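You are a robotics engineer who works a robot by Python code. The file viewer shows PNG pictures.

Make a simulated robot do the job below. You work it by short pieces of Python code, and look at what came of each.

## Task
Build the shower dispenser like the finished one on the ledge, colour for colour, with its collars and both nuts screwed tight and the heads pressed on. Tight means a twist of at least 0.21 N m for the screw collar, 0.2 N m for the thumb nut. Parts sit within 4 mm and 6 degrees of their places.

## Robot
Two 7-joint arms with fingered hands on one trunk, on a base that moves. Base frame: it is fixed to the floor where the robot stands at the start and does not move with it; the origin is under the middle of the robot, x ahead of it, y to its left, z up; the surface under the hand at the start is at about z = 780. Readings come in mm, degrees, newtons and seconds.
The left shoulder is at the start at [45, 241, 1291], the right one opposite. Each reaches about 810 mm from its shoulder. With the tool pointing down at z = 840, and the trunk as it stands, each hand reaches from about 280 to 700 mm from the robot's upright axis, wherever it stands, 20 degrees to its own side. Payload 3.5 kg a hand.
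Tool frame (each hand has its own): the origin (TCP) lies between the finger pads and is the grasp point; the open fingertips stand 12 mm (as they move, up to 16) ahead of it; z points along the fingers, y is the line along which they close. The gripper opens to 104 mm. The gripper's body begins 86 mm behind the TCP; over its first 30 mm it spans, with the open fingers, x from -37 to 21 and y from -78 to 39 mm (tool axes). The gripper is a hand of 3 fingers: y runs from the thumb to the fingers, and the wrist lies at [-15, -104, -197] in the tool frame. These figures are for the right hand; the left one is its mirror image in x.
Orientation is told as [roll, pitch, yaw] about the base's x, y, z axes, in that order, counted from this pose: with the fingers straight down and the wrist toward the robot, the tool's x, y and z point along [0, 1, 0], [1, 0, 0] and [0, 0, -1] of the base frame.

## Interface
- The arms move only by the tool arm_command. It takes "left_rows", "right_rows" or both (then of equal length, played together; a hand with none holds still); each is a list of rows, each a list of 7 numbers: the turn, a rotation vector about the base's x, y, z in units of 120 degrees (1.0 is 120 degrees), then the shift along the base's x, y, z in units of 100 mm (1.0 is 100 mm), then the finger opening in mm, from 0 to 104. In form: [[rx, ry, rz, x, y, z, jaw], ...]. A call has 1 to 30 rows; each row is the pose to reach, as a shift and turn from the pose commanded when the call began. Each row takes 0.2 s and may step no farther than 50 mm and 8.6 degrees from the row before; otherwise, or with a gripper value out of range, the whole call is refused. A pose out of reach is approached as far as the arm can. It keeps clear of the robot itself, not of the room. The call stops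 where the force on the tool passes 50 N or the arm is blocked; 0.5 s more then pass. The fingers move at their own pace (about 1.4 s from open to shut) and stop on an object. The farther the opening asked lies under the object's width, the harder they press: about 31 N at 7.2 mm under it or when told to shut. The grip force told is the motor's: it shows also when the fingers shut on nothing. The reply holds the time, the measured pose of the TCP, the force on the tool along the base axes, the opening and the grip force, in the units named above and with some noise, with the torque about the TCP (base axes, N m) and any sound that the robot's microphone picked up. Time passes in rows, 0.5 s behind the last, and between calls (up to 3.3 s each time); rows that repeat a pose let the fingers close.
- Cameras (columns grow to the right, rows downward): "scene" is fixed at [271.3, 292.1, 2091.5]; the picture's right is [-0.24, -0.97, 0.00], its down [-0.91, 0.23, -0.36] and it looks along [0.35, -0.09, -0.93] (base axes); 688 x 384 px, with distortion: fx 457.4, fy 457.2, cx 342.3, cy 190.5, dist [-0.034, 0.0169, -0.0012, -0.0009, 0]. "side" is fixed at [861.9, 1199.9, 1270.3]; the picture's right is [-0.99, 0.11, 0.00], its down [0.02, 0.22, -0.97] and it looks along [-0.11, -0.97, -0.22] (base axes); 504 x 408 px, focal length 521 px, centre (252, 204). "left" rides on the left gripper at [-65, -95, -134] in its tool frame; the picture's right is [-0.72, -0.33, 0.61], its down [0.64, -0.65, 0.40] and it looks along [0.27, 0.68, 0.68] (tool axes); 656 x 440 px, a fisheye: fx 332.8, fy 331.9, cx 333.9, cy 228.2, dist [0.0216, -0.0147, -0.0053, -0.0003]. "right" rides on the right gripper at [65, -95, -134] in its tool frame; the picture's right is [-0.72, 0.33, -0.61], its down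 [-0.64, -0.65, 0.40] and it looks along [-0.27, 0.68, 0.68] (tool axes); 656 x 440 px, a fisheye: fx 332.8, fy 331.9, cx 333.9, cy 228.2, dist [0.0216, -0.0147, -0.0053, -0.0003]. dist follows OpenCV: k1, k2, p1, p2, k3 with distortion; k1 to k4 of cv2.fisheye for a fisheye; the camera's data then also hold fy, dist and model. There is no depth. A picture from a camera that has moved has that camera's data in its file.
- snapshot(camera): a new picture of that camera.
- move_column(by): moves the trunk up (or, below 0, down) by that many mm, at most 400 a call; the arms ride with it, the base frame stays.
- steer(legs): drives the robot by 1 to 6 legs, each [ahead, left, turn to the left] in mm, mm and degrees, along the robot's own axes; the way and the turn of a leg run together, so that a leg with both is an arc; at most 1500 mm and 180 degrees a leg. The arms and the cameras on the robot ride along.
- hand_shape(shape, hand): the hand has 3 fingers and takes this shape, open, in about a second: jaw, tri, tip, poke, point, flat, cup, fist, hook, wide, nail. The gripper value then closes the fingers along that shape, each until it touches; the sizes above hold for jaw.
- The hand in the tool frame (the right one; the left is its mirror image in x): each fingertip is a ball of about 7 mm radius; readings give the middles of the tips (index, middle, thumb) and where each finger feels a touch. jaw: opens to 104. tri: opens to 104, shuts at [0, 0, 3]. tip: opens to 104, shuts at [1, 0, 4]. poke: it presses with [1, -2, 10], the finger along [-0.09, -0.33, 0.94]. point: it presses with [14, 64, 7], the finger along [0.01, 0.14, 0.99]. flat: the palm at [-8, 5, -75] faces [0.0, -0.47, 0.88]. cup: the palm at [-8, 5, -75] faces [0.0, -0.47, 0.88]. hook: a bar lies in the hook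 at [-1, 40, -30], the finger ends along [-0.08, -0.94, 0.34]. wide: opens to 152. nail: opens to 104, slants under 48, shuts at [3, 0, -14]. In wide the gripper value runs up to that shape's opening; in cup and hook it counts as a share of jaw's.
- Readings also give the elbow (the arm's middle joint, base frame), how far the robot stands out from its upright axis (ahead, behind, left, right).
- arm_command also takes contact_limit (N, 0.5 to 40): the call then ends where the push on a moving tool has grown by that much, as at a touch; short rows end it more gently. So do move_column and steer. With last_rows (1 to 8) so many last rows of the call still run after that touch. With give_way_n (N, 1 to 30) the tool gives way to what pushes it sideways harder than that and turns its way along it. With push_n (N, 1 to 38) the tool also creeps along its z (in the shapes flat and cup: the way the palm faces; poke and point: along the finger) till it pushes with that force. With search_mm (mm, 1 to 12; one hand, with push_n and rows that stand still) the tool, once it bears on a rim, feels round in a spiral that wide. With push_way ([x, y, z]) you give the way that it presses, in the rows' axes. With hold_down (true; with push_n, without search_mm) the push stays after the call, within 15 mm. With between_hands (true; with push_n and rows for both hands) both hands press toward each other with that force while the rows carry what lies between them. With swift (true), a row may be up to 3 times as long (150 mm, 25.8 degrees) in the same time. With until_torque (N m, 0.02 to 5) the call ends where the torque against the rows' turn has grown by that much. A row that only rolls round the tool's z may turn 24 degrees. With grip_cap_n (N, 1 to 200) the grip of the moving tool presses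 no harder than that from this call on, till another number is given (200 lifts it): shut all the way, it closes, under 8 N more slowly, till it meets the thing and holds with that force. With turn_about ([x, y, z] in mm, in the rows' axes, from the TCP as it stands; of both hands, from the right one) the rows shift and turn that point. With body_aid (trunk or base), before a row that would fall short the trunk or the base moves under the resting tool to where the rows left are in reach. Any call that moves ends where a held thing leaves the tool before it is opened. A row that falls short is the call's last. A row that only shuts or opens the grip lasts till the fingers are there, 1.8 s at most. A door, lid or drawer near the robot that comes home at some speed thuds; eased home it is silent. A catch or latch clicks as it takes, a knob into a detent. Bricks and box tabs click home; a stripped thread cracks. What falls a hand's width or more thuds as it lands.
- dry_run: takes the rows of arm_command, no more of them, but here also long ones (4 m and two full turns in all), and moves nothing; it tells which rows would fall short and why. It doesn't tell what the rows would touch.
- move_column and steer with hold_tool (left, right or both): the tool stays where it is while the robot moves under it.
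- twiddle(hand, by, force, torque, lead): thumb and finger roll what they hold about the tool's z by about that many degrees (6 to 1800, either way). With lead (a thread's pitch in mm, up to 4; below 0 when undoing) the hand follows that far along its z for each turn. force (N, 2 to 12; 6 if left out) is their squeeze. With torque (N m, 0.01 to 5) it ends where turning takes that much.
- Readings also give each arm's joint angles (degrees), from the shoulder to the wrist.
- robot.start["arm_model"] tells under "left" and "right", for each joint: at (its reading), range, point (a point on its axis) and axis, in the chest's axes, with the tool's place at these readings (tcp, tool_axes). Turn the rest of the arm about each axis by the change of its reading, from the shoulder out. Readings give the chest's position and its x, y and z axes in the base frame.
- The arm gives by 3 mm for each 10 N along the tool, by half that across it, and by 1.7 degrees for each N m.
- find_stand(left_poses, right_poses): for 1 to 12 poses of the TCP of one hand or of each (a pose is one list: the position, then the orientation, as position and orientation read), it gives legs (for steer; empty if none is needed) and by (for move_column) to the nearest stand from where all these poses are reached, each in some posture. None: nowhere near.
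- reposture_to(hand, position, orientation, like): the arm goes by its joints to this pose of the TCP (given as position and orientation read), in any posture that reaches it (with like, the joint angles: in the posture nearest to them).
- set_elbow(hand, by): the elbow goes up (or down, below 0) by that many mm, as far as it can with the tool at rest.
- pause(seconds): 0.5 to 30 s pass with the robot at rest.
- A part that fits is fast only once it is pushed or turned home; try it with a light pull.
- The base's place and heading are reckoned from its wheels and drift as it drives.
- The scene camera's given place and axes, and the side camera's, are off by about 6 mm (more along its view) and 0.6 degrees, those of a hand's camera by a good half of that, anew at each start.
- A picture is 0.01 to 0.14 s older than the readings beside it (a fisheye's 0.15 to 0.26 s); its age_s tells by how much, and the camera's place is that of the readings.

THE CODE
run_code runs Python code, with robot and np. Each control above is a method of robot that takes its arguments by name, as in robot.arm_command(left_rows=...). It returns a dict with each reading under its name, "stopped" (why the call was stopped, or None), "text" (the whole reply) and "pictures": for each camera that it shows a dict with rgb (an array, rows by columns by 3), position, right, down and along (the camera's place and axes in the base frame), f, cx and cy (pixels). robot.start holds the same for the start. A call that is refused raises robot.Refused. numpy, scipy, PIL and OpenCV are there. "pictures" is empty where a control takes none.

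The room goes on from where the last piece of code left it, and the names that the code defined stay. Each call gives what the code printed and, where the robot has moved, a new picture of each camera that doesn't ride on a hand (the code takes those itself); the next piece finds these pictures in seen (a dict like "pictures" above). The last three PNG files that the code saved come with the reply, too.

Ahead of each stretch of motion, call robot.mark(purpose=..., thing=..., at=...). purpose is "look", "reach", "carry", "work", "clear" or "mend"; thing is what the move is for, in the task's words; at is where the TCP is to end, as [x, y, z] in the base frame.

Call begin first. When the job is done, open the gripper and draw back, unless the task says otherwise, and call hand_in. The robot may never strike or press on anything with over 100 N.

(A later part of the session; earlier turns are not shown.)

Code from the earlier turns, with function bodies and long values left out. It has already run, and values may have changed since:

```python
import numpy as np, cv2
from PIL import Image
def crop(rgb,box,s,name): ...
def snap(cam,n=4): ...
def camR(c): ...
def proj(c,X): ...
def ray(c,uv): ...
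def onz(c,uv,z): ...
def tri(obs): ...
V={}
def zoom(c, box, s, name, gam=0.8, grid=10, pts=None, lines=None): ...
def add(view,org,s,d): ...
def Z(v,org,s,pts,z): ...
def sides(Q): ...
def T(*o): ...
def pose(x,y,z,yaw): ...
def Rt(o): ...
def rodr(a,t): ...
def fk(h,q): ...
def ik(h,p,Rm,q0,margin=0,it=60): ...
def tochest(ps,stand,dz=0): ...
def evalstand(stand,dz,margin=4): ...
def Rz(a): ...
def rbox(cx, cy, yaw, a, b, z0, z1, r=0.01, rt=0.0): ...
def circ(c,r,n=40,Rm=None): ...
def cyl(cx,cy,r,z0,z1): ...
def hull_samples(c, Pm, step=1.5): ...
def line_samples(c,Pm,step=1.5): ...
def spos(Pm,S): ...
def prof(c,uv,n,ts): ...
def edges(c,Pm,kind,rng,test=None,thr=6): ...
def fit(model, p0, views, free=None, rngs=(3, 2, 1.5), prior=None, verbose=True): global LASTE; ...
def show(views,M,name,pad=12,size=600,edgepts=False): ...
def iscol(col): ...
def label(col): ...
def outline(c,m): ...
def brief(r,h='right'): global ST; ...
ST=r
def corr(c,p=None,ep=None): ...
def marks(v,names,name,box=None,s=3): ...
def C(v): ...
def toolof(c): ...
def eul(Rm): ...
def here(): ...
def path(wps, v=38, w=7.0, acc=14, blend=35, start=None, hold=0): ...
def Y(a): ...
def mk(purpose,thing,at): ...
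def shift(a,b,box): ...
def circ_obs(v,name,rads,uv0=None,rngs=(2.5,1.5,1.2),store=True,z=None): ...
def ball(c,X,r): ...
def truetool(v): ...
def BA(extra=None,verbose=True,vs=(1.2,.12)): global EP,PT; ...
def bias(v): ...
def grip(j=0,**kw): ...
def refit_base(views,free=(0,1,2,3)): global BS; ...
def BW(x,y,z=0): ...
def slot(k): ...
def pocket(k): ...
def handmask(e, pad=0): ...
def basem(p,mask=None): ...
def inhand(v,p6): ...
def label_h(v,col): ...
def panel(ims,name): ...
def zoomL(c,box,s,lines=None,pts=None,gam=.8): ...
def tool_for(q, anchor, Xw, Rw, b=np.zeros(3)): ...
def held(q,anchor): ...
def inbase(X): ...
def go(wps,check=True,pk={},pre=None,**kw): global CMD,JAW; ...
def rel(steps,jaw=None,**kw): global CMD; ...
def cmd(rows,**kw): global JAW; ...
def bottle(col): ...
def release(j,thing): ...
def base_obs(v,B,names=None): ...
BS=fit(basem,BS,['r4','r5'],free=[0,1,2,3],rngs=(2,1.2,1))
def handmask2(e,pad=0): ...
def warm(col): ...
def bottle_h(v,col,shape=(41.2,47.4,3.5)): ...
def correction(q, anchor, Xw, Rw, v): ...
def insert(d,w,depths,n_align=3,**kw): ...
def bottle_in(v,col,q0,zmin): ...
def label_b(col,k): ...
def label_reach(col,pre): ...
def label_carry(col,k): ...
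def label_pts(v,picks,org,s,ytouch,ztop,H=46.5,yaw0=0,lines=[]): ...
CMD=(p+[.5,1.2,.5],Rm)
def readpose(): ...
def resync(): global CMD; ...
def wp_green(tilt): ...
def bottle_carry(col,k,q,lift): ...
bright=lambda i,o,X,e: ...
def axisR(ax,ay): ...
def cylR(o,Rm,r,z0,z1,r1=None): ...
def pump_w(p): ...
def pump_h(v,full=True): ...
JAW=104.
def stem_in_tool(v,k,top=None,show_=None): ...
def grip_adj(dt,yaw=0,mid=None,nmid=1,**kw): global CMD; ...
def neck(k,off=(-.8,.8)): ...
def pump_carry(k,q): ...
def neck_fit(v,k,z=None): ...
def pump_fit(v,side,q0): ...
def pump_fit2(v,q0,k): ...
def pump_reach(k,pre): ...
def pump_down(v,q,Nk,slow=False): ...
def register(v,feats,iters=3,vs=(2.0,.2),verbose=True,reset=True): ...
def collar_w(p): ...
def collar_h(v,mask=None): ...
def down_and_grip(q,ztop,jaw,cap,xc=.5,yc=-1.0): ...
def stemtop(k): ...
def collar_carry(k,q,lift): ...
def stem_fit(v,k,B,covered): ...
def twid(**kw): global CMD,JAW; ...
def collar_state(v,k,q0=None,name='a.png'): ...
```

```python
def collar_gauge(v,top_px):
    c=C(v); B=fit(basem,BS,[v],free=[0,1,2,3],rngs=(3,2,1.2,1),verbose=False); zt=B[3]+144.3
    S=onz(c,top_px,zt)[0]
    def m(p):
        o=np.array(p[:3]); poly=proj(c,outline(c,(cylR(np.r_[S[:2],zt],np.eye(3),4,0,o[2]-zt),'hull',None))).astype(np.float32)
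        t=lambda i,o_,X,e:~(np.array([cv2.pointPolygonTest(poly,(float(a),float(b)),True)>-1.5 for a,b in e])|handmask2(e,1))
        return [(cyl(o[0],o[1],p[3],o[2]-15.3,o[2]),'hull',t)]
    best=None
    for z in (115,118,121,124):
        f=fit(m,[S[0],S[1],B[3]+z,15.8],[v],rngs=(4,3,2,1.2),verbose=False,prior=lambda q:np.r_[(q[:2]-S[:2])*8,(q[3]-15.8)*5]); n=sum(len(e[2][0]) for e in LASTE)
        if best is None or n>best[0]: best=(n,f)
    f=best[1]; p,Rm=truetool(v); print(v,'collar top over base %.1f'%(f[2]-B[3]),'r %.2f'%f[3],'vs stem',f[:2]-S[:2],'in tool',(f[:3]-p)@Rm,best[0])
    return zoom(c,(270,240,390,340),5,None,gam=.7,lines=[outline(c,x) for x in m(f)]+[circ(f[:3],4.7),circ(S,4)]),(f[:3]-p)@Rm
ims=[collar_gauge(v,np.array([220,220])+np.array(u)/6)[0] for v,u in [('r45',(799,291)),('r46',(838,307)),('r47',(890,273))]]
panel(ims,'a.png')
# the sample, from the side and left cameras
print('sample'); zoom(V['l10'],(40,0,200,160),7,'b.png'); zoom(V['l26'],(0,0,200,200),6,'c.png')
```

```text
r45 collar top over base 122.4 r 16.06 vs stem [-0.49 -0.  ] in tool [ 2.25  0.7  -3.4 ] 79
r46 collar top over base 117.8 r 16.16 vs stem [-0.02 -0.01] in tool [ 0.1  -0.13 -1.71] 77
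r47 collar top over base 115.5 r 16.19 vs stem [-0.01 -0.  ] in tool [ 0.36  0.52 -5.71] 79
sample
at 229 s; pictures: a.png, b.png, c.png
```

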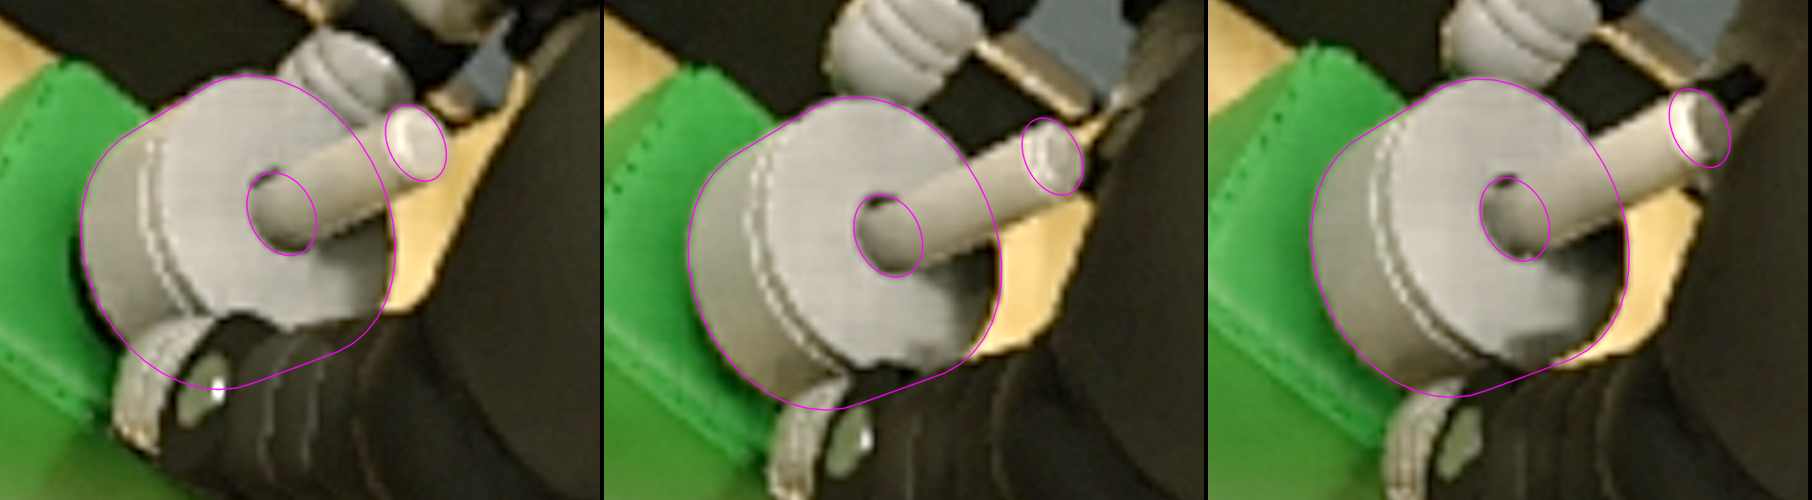

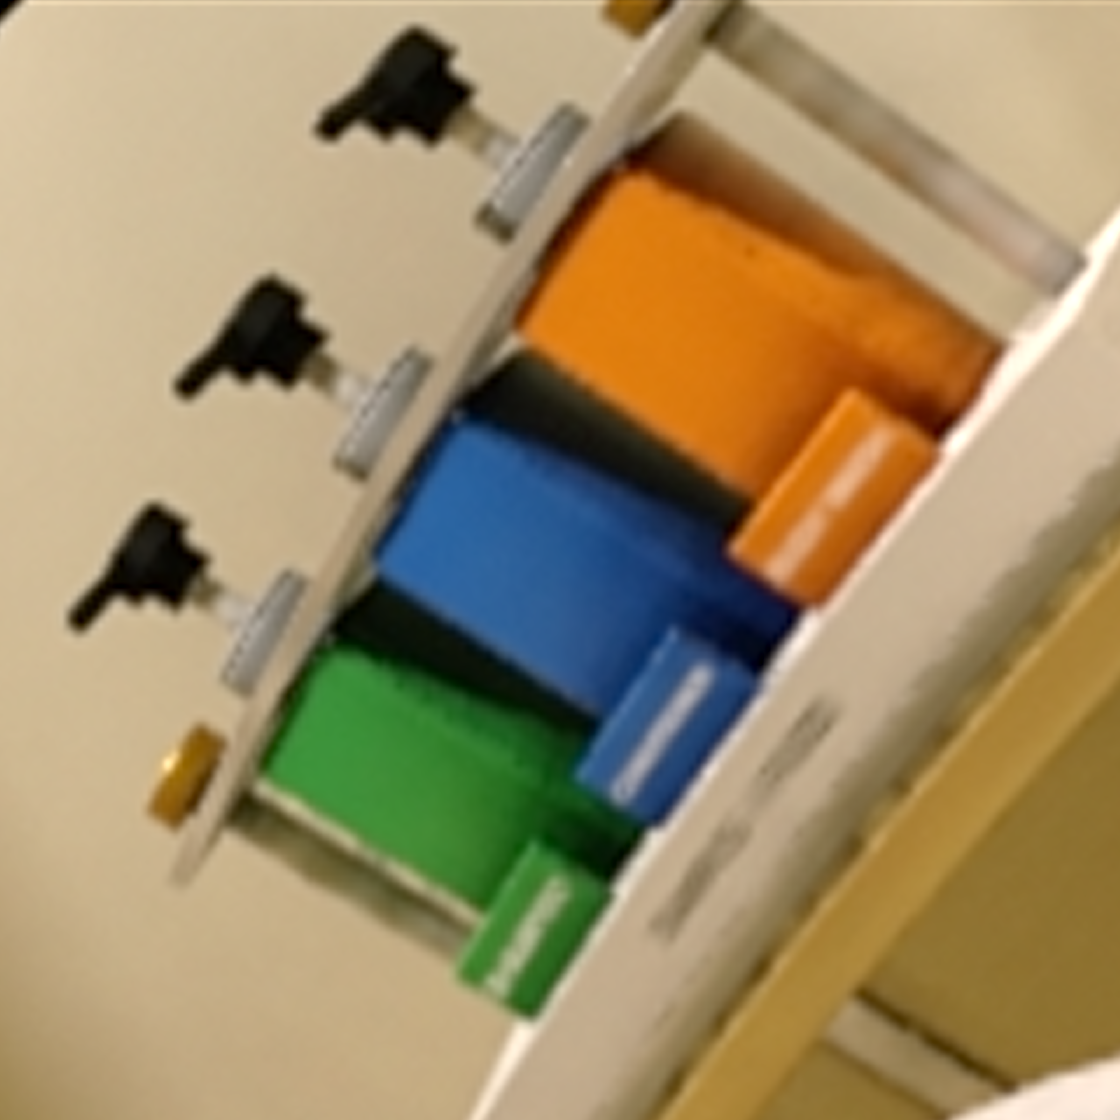

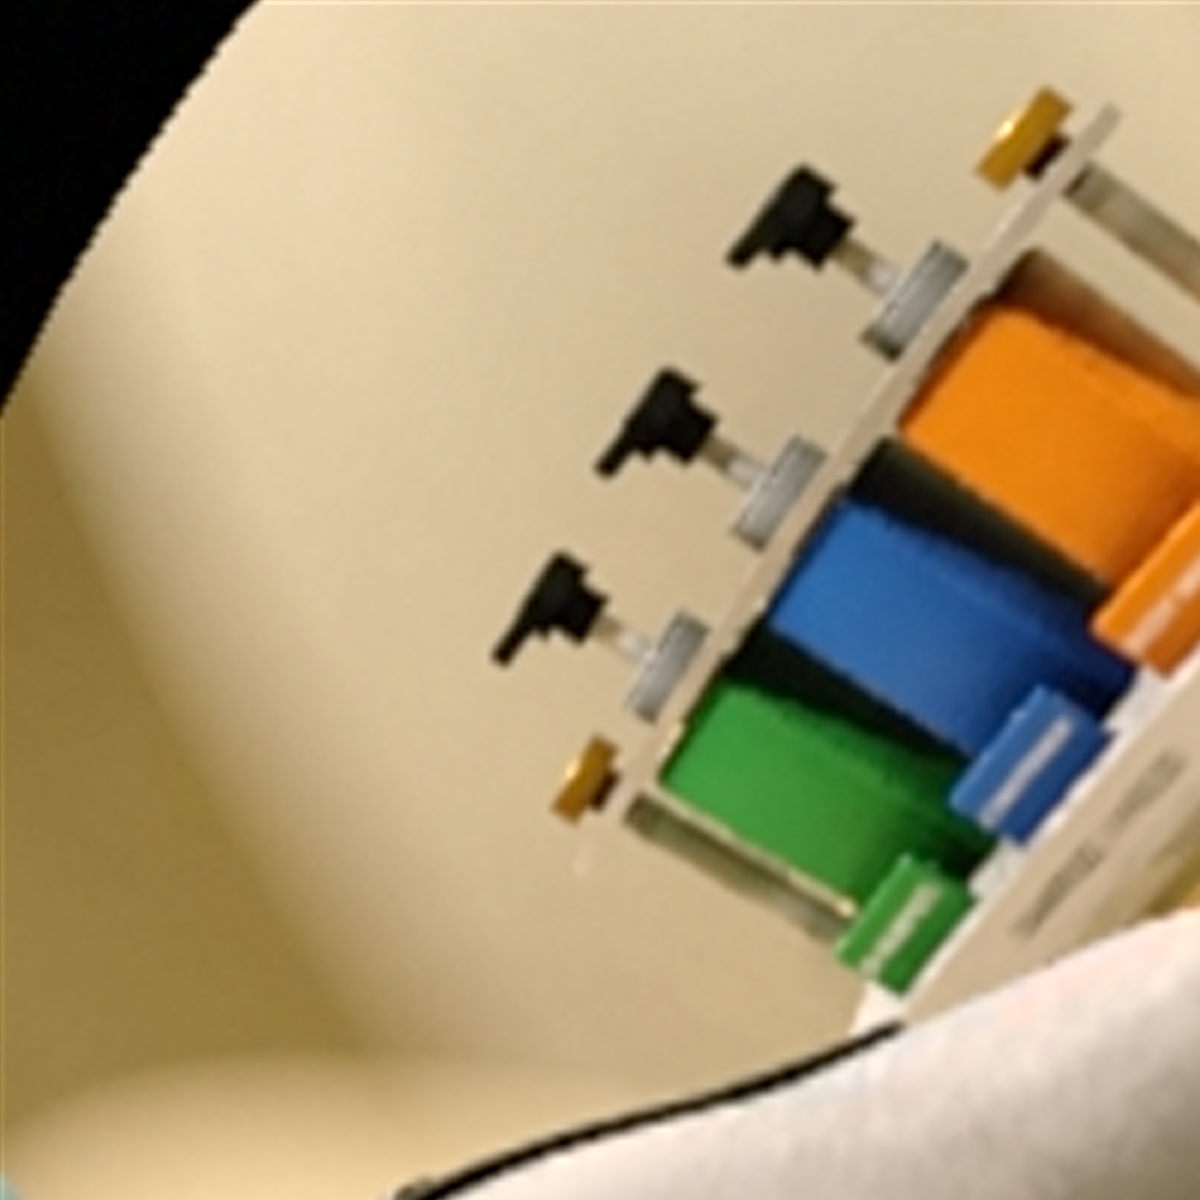

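```python
import inspect,time
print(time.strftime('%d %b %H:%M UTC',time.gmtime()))
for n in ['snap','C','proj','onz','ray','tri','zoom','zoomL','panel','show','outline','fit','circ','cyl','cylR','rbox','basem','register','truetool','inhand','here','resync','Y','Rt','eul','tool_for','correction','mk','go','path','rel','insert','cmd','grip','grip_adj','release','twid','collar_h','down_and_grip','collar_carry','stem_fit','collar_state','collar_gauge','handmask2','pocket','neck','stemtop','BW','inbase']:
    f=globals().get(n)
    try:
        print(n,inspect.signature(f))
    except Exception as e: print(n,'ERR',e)
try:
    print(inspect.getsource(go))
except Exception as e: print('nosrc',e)
print(PT)
print(BS)
v=snap('right','g0')
show(v) if False else None
```

```text
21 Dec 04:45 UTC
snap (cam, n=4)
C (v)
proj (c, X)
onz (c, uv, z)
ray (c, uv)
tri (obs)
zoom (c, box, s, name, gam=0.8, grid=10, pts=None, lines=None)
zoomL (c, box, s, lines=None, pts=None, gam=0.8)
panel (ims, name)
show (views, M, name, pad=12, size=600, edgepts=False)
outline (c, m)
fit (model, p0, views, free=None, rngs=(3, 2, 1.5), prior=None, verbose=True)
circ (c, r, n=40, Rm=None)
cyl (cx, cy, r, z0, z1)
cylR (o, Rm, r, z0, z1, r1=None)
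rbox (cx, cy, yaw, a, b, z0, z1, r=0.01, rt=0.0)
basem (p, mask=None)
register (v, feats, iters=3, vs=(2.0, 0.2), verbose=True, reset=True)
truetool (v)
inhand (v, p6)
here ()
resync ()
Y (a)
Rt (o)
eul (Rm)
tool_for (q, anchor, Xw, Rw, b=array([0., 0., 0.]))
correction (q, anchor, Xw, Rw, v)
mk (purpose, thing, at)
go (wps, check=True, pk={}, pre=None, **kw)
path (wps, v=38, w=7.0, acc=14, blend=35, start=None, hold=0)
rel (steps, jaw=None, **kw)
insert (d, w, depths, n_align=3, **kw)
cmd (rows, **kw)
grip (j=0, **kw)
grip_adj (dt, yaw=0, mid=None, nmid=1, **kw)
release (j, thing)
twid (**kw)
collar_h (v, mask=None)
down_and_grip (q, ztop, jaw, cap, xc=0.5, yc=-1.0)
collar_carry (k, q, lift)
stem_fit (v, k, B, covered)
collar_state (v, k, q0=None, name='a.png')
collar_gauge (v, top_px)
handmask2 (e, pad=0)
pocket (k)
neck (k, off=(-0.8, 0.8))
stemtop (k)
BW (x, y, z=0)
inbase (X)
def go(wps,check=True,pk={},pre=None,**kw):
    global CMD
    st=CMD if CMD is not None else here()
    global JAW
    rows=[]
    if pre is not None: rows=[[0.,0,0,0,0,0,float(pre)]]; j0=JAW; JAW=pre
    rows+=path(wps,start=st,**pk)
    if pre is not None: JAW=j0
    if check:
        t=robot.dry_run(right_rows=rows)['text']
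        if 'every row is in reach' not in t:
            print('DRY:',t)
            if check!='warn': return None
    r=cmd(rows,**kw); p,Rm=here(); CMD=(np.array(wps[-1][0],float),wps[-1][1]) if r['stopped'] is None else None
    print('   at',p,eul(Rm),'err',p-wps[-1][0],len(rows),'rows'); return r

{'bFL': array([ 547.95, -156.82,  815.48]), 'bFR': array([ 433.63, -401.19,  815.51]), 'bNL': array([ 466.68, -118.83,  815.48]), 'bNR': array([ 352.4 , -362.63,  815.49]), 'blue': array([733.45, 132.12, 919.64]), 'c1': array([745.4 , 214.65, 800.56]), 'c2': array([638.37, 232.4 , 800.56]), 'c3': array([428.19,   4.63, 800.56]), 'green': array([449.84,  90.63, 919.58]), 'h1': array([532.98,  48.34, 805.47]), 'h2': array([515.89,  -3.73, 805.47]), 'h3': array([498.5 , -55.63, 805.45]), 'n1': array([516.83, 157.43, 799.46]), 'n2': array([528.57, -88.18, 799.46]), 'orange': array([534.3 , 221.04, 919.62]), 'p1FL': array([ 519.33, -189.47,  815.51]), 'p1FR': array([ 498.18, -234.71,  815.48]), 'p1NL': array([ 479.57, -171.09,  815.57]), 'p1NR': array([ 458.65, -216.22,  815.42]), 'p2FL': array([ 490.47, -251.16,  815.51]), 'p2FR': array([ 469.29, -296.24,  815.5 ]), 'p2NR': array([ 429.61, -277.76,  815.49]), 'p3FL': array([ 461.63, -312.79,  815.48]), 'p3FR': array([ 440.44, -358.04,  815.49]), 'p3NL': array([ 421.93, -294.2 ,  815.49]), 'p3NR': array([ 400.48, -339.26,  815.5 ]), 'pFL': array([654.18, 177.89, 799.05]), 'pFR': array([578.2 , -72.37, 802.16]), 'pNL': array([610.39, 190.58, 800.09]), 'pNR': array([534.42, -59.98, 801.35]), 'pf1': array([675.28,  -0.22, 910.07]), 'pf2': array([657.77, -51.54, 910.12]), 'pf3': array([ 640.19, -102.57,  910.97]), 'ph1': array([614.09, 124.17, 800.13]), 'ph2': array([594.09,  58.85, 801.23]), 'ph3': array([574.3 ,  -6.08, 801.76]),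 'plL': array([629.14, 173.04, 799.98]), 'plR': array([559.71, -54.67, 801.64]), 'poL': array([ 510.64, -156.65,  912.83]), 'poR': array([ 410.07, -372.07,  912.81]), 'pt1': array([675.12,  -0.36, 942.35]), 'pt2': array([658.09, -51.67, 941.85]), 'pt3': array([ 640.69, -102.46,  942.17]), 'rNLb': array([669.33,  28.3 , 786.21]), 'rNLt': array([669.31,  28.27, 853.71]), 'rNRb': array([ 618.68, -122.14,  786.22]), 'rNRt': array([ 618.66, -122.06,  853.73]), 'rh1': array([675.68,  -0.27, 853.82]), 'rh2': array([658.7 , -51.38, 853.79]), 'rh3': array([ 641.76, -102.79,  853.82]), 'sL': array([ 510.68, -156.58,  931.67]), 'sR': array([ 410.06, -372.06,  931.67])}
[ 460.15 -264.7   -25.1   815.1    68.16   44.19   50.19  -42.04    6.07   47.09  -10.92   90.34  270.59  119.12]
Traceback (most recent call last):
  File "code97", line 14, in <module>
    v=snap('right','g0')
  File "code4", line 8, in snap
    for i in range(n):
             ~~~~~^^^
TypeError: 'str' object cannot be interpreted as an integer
at 229 s; pictures: none, as the robot has not moved
```

```python
V['r48']=snap('right'); c=C('r48')
Image.fromarray(np.clip(c['rgb'],0,255).astype(np.uint8)).resize((1312,880),Image.BICUBIC).save('a.png')
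V['s48']=snap('side'); zoom(C('s48'),(300,120,504,330),5,'b.png')
print(ST['text'])
print(robot.start['arm_model']['right'])
```

```text
time: 228.9
left_position: [588.8, 399.1, 1121.2]
left_orientation: [0.0, 0.0, -6.1]
left_force: [0.2, -0.8, 0.1]
left_moment: [-0.02, 0.0, -0.01]
left_finger_gap: 103.5
left_gripper_force: 0.1
left_shape: jaw
left_fingertips: [[-6.7, 58.1, 2.5], [11.6, 59.0, 4.4], [-0.3, -59.6, 1.6]]
left_joint angles: [20.6, -8.3, -11.6, 129.9, -12.4, -112.7, 3.7]
left_elbow: [325.5, 463.9, 1090.3]
right_position: [491.0, -203.6, 925.5]
right_orientation: [-0.1, -0.8, -25.2]
right_force: [0.3, 0.7, 0.2]
right_moment: [0.0, -0.01, 0.0]
right_finger_gap: 32.7
right_gripper_force: 0.1
right_shape: tip
right_fingertips: [[9.7, 24.2, 4.0], [-9.2, -0.8, -40.4], [-10.4, -22.3, 3.3]]
right_joint angles: [-8.1, 22.9, 19.7, 105.1, 20.2, -64.1, 8.2]
right_elbow: [122.9, -72.4, 1089.6]
trunk travel left (down, up): [-460.0, 294.0]
robot x, y, heading: [150.5, 294.2, -6.4]
stands out: [499.0, 240.0, 300.0, 492.0]
chest position: [165.0, 290.4, 1365.2]
chest axes: [[0.9938, -0.1055, -0.0354], [0.1056, 0.9944, 0.0], [0.0352, -0.0037, 0.9994]]
fingers rolled: 718.0
strokes: 21
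{'at': [42.04, 29.2, -8.31, 116.69, 31.15, -110.24, 20.68], 'range': [[-66.0, 170.0], [-23.0, 147.0], [-147.0, 147.0], [2.0, 144.0], [-164.0, 164.0], [-115.0, 115.0], [-172.0, 172.0]], 'point': [[20.0, -173.5, 0.0], [20.0, -240.5, 0.0], [72.9, -284.7, -58.7], [218.8, -384.1, -178.0], [282.7, -365.4, -112.2], [365.3, -302.6, 46.1], [401.4, -302.6, 4.6]], 'axis': [[0.0, -1.0, 0.0], [-0.7427, 0.0, -0.6697], [0.5845, -0.4879, -0.6483], [-0.216, -0.8637, 0.4553], [0.4362, 0.3319, 0.8364], [0.267, -0.9354, 0.2319], [0.6554, -0.0002, -0.7553]], 'slides': [False, False, False, False, False, False, False], 'tcp': [483.1, -287.5, -143.5], 'tool_axes': [[-0.0003, 1.0, -0.0004], [0.9976, 0.0003, 0.0688], [0.0688, -0.0004, -0.9976]]}
at 229 s; pictures: a.png, b.png
```

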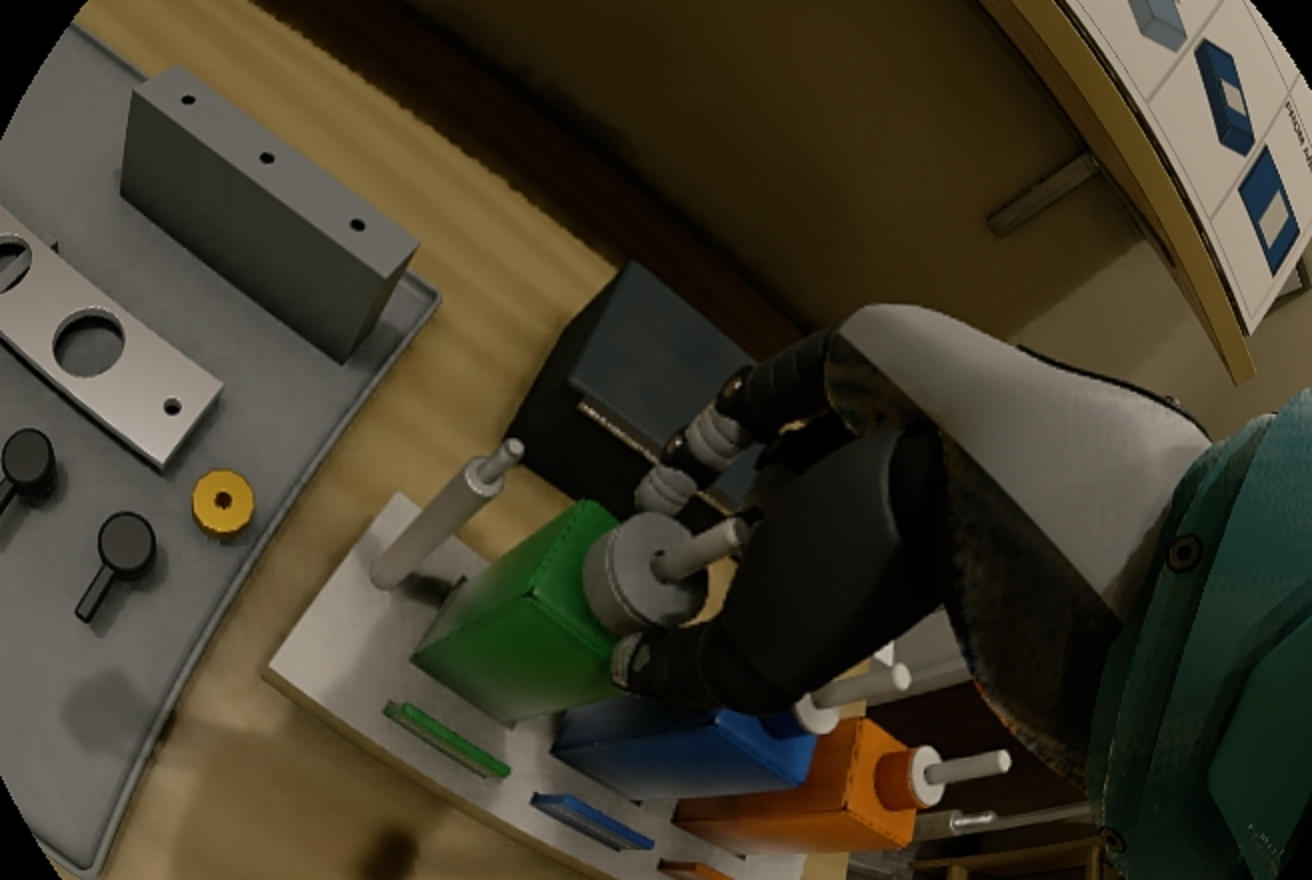

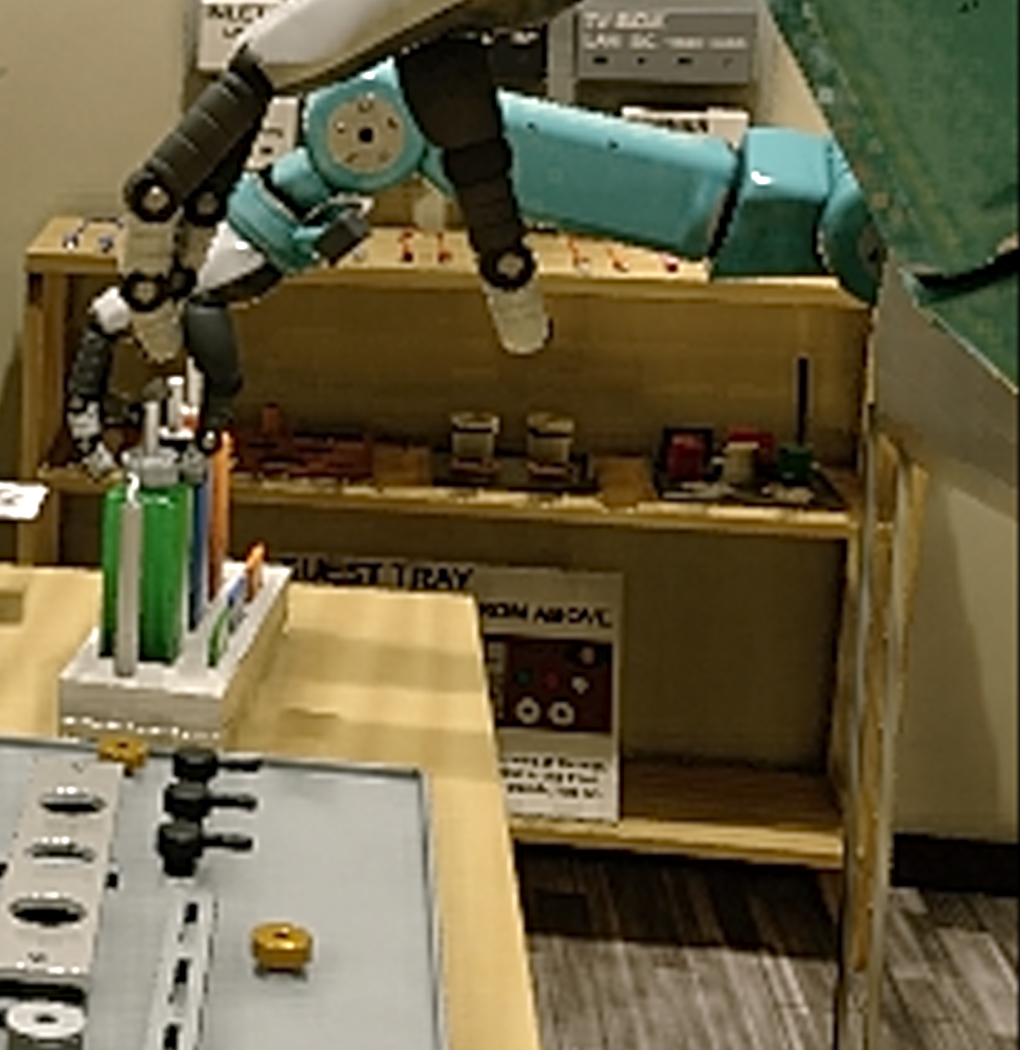

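```python
resync(); print(CMD[0],eul(CMD[1]))
def turn(degs,down=0.,jaw=0,**kw):
    # pure turn about the vertical, clockwise from above for degs>0
    return rel([[0,0,-down*d/360,0,0,-d] for d in degs],jaw=jaw,**kw)
print(robot.dry_run(right_rows=[[0,0,-a/120,0,0,0,0] for a in (30,60,90,120)])['text'])
mk('work','screw collar',CMD[0])
r=grip(0,grip_cap_n=16); print(r['right_fingertips'])
V['r49']=snap('right',2)
r=turn(np.arange(1,31)*2.5,until_torque=.28)
print(r['text'])
V['r50']=snap('right')
panel([zoom(C(v),(200,170,480,400),2.5,None,gam=.7) for v in ('r49','r50')],'a.png')
```

```text
[ 489.74 -203.89  924.95] [  0.05  -0.93 -25.34]
every row is in reach
right fingertips at the last pose, as now bent (base frame): [[475.0, -225.0, 922.0], [487.0, -195.0, 966.0], [502.0, -183.0, 922.0]]
t 229.8 stop None | pos [491.0, -203.5, 925.3] ori [0.0, -0.8, -25.2] F [-0.2, 0.2, 0.2] M [-0.03, 0.03, 0.05] gap 27.9 grip 15.6
   right_mean force: [0.05, 0.13, -0.14] | right_fingertips: [[-0.1, 23.6, 3.9], [-9.1, -2.8, -49.8], [-0.3, -17.2, 3.4]] | right_touch: [[0.2, 19.9, 3.4], -, [-0.2, -12.0, 3.0]] | right_joint angles: [-8.1, 22.9, 19.7, 105.1, 20.2, -64.0, 8.1] | right joints allow a turn about the tool's z of: [200.0, -190.0] | chest position: [165.0, 290.4, 1365.2]
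[[-0.1, 23.6, 3.9], [-9.1, -2.8, -49.8], [-0.3, -17.2, 3.4]]
t 233.5 stop stopped in row 12 (right hand): the held thing left the tool; the commanded pose is now the measured one | pos [486.2, -203.9, 926.6] ori [-0.5, -0.6, -51.7] F [-5.1, 0.8, 0.8] M [0.06, 0.0, -0.05] gap 16.8 grip 16.2
   right_fingertips: [[1.9, 7.6, 0.2], [-8.0, -1.7, -59.1], [1.4, -6.2, 0.0]] | right_touch: [[5.5, 6.5, -0.3], -, [4.4, -6.3, 8.2]] | right_joint angles: [-3.0, 13.1, 18.8, 107.3, -5.2, -74.1, 31.5] | right joints allow a turn about the tool's z of: [170.0, -210.0] | chest position: [163.8, 290.9, 1365.3]
   at [ 483.5  -205.5   927.12] [ -0.42  -0.68 -51.79]
time: 233.5
left_position: [587.9, 399.4, 1121.1]
left_orientation: [0.0, 0.0, -6.1]
left_force: [0.2, 0.4, -0.1]
left_moment: [0.01, -0.02, 0.04]
left_finger_gap: 103.5
left_gripper_force: 0.0
left_shape: jaw
left_fingertips: [[-6.7, 58.1, 2.5], [11.6, 59.0, 4.4], [-0.3, -59.6, 1.6]]
left_joint angles: [20.5, -8.3, -11.5, 129.9, -12.4, -112.6, 3.7]
left_elbow: [324.3, 465.6, 1091.5]
right_position: [486.2, -203.9, 926.6]
right_orientation: [-0.5, -0.6, -51.7]
right_force: [-5.1, 0.8, 0.8]
right_moment: [0.06, 0.0, -0.05]
right_finger_gap: 16.8
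right_gripper_force: 16.2
right_shape: tip
right_fingertips: [[1.9, 7.6, 0.2], [-8.0, -1.7, -59.1], [1.4, -6.2, 0.0]]
right_touch: [[5.5, 6.5, -0.3], -, [4.4, -6.3, 8.2]]
right_joint angles: [-3.0, 13.1, 18.8, 107.3, -5.2, -74.1, 31.5]
right_elbow: [154.5, -26.8, 1073.4]
right joints allow a turn about the tool's z of: [170.0, -210.0]
trunk travel left (down, up): [-460.0, 294.0]
robot x, y, heading: [150.5, 294.1, -6.4]
stands out: [498.0, 240.0, 300.0, 502.0]
chest position: [163.8, 290.9, 1365.3]
chest axes: [[0.9938, -0.1055, -0.0343], [0.1055, 0.9944, 0.0001], [0.0341, -0.0038, 0.9994]]
stopped in row 12 (right hand): the held thing left the tool; the commanded pose is now the measured one
at 234 s; pictures: scene, side, a.png
```

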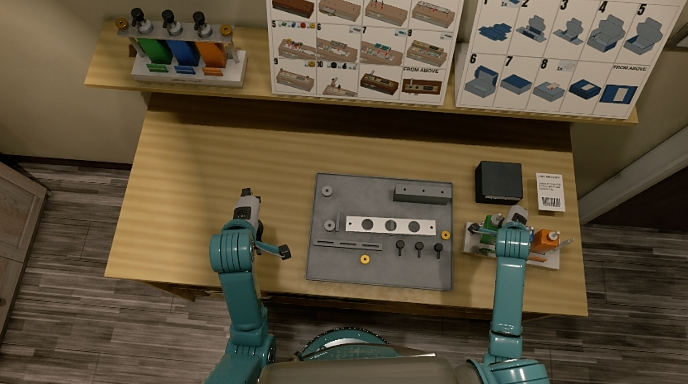

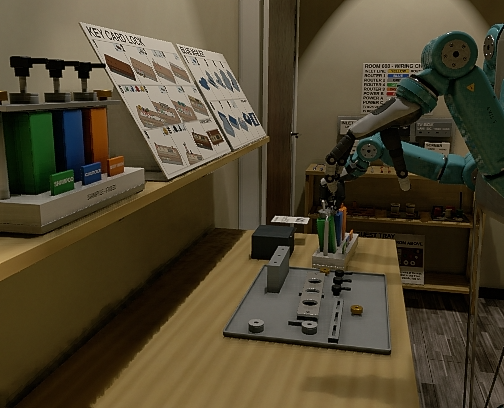

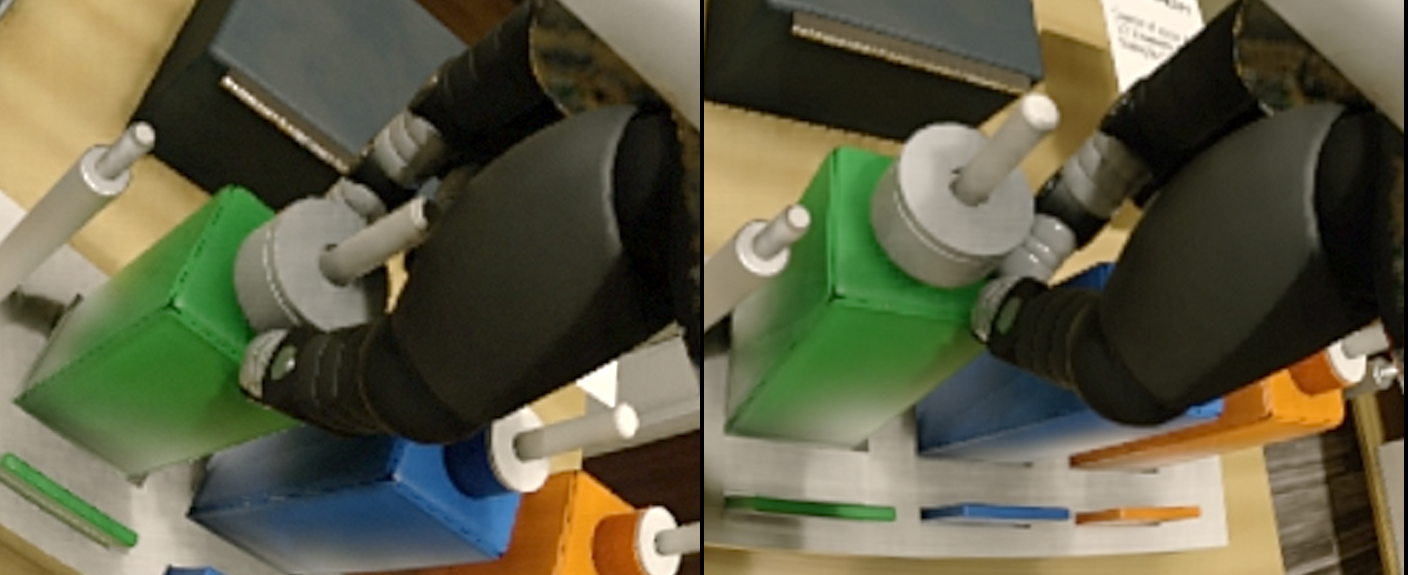

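```python
c=C('r50')
Image.fromarray(np.clip(c['rgb'],0,255).astype(np.uint8)).resize((1312,880),Image.BICUBIC).save('a.png')
zoom(c,(150,150,520,420),3.5,'b.png',gam=.7,lines=[outline(c,x) for x in basem(BS)]+[circ(neck(k),11) for k in range(3)]+[circ(stemtop(k),4) for k in range(3)])
V['s50']=snap('side')
panel([zoom(C(v),(300,180,380,280),8,None) for v in ('s48','s50')],'c.png')
```

```text
at 236 s; pictures: a.png, b.png, c.png
```

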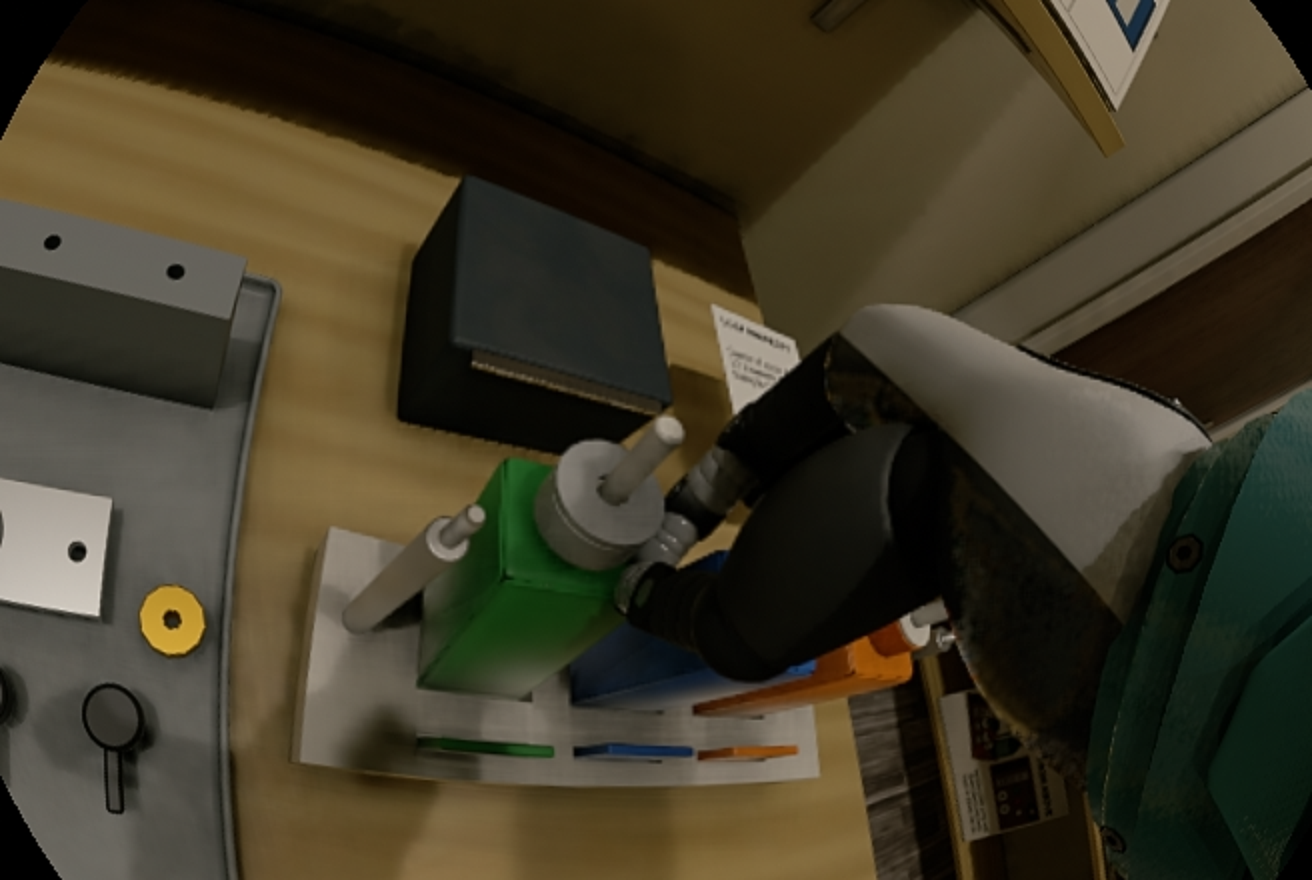

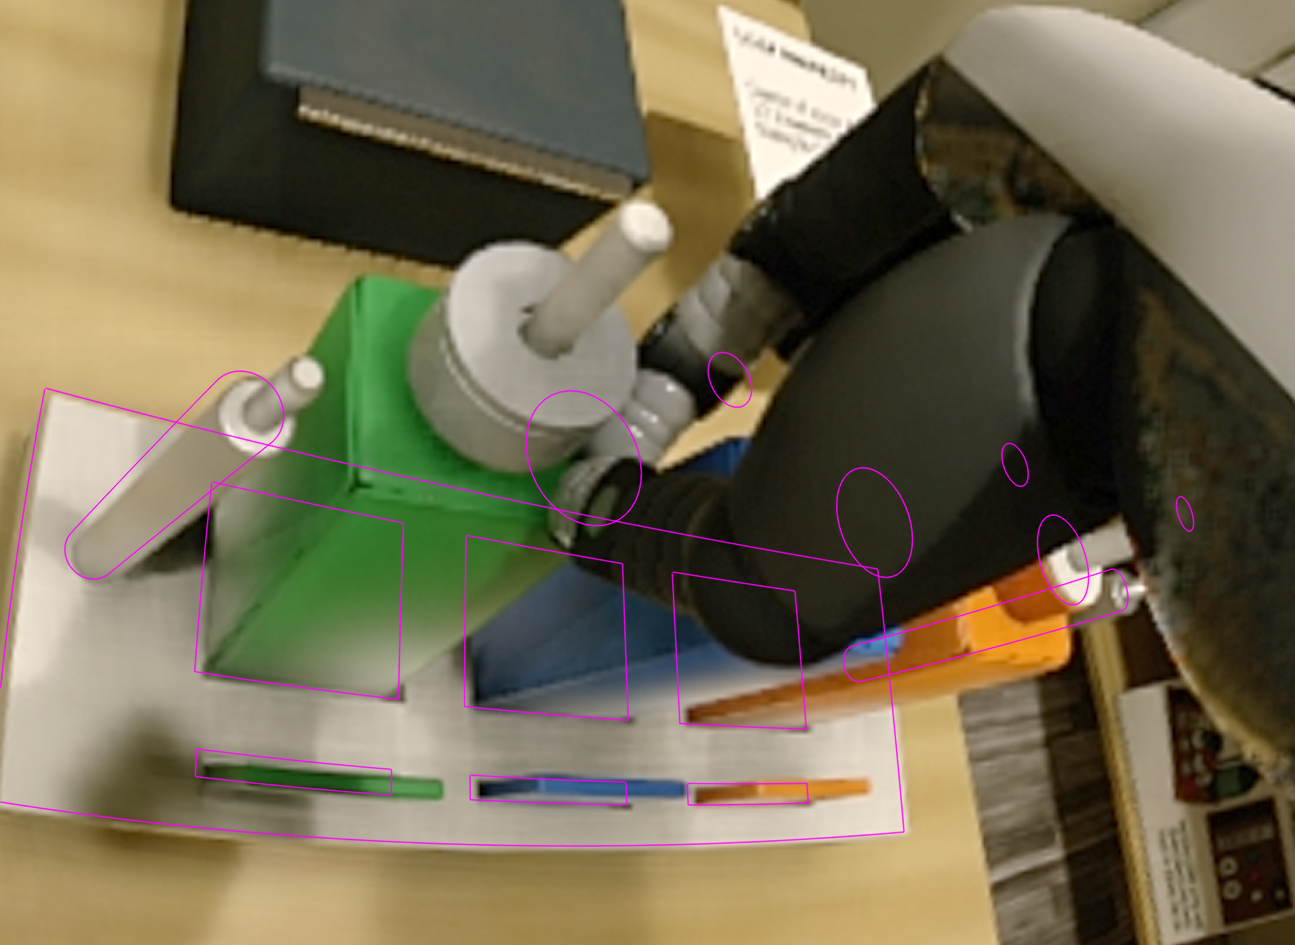

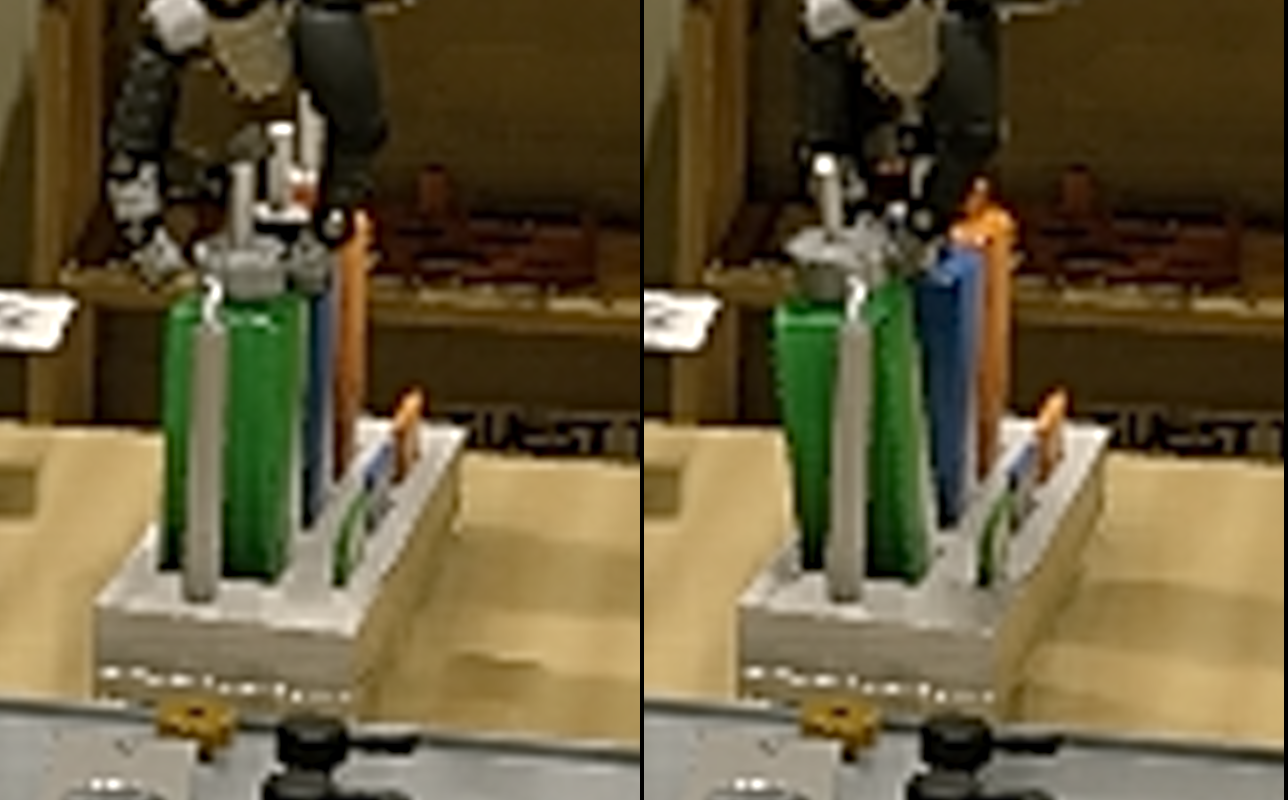

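```python
resync(); print(CMD[0],eul(CMD[1]))
S0=stemtop(0); print(S0)
tp=np.r_[S0[:2],941.]+Y(-25)@[-2,0,0]
mk('mend','screw collar',tp)
r=rel([[0,0,0]],jaw=30); r=go([(CMD[0]+[0,0,3],CMD[1],52),(tp,Y(-25),60)],pk=dict(v=12,w=6,acc=5,blend=3,hold=2))
V['r51']=snap('right'); 
c=C('r51'); zoom(c,(150,150,520,420),3.5,'b.png',gam=.7,lines=[outline(c,x) for x in basem(BS)]+[circ(neck(k),11) for k in range(3)]+[circ(stemtop(k),4) for k in range(3)])
V['s51']=snap('side')
panel([zoom(C(v),(300,180,380,280),8,None) for v in ('s48','s51')],'c.png')
```

```text
[ 484.3  -204.75  926.48] [ -0.43  -0.7  -51.81]
[ 489.34 -203.1   959.6 ]
t 240.6 stop None | pos [483.5, -204.9, 927.6] ori [-0.5, -0.5, -51.9] F [-0.7, -0.3, 0.7] M [-0.02, 0.02, 0.0] gap 30.9 grip 0.1
   right_mean force: [-0.71, 0.15, 0.16] | right_fingertips: [[0.1, 23.0, 4.0], [-9.5, -3.2, -47.4], [-0.5, -23.2, 2.7]] | right_joint angles: [-3.3, 13.1, 18.9, 107.6, -5.2, -74.3, 31.5] | right joints allow a turn about the tool's z of: [170.0, -210.0] | chest position: [165.1, 290.5, 1366.9]
   at [ 483.59 -204.45  927.66] [ -0.48  -0.54 -51.93]
t 242.5 stop None | pos [490.0, -204.5, 941.8] ori [0.1, 0.0, -24.5] F [0.5, -0.3, -1.0] M [0.01, -0.01, -0.01] gap 59.1 grip 0.1
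   right_mean force: [0.18, -0.12, 0.25] | right_fingertips: [[0.0, 36.9, 4.9], [-9.5, -3.2, -47.4], [-0.1, -38.0, 3.1]] | right_joint angles: [-7.8, 25.9, 19.0, 106.7, 22.4, -67.0, 9.9] | right joints allow a turn about the tool's z of: [200.0, -190.0] | chest position: [165.1, 290.5, 1366.9]
   at [ 490.98 -205.38  940.28] [  0.08  -0.04 -24.66] err [ 2.49 -0.47 -0.72] 9 rows
at 243 s; pictures: scene, side, b.png, c.png
```

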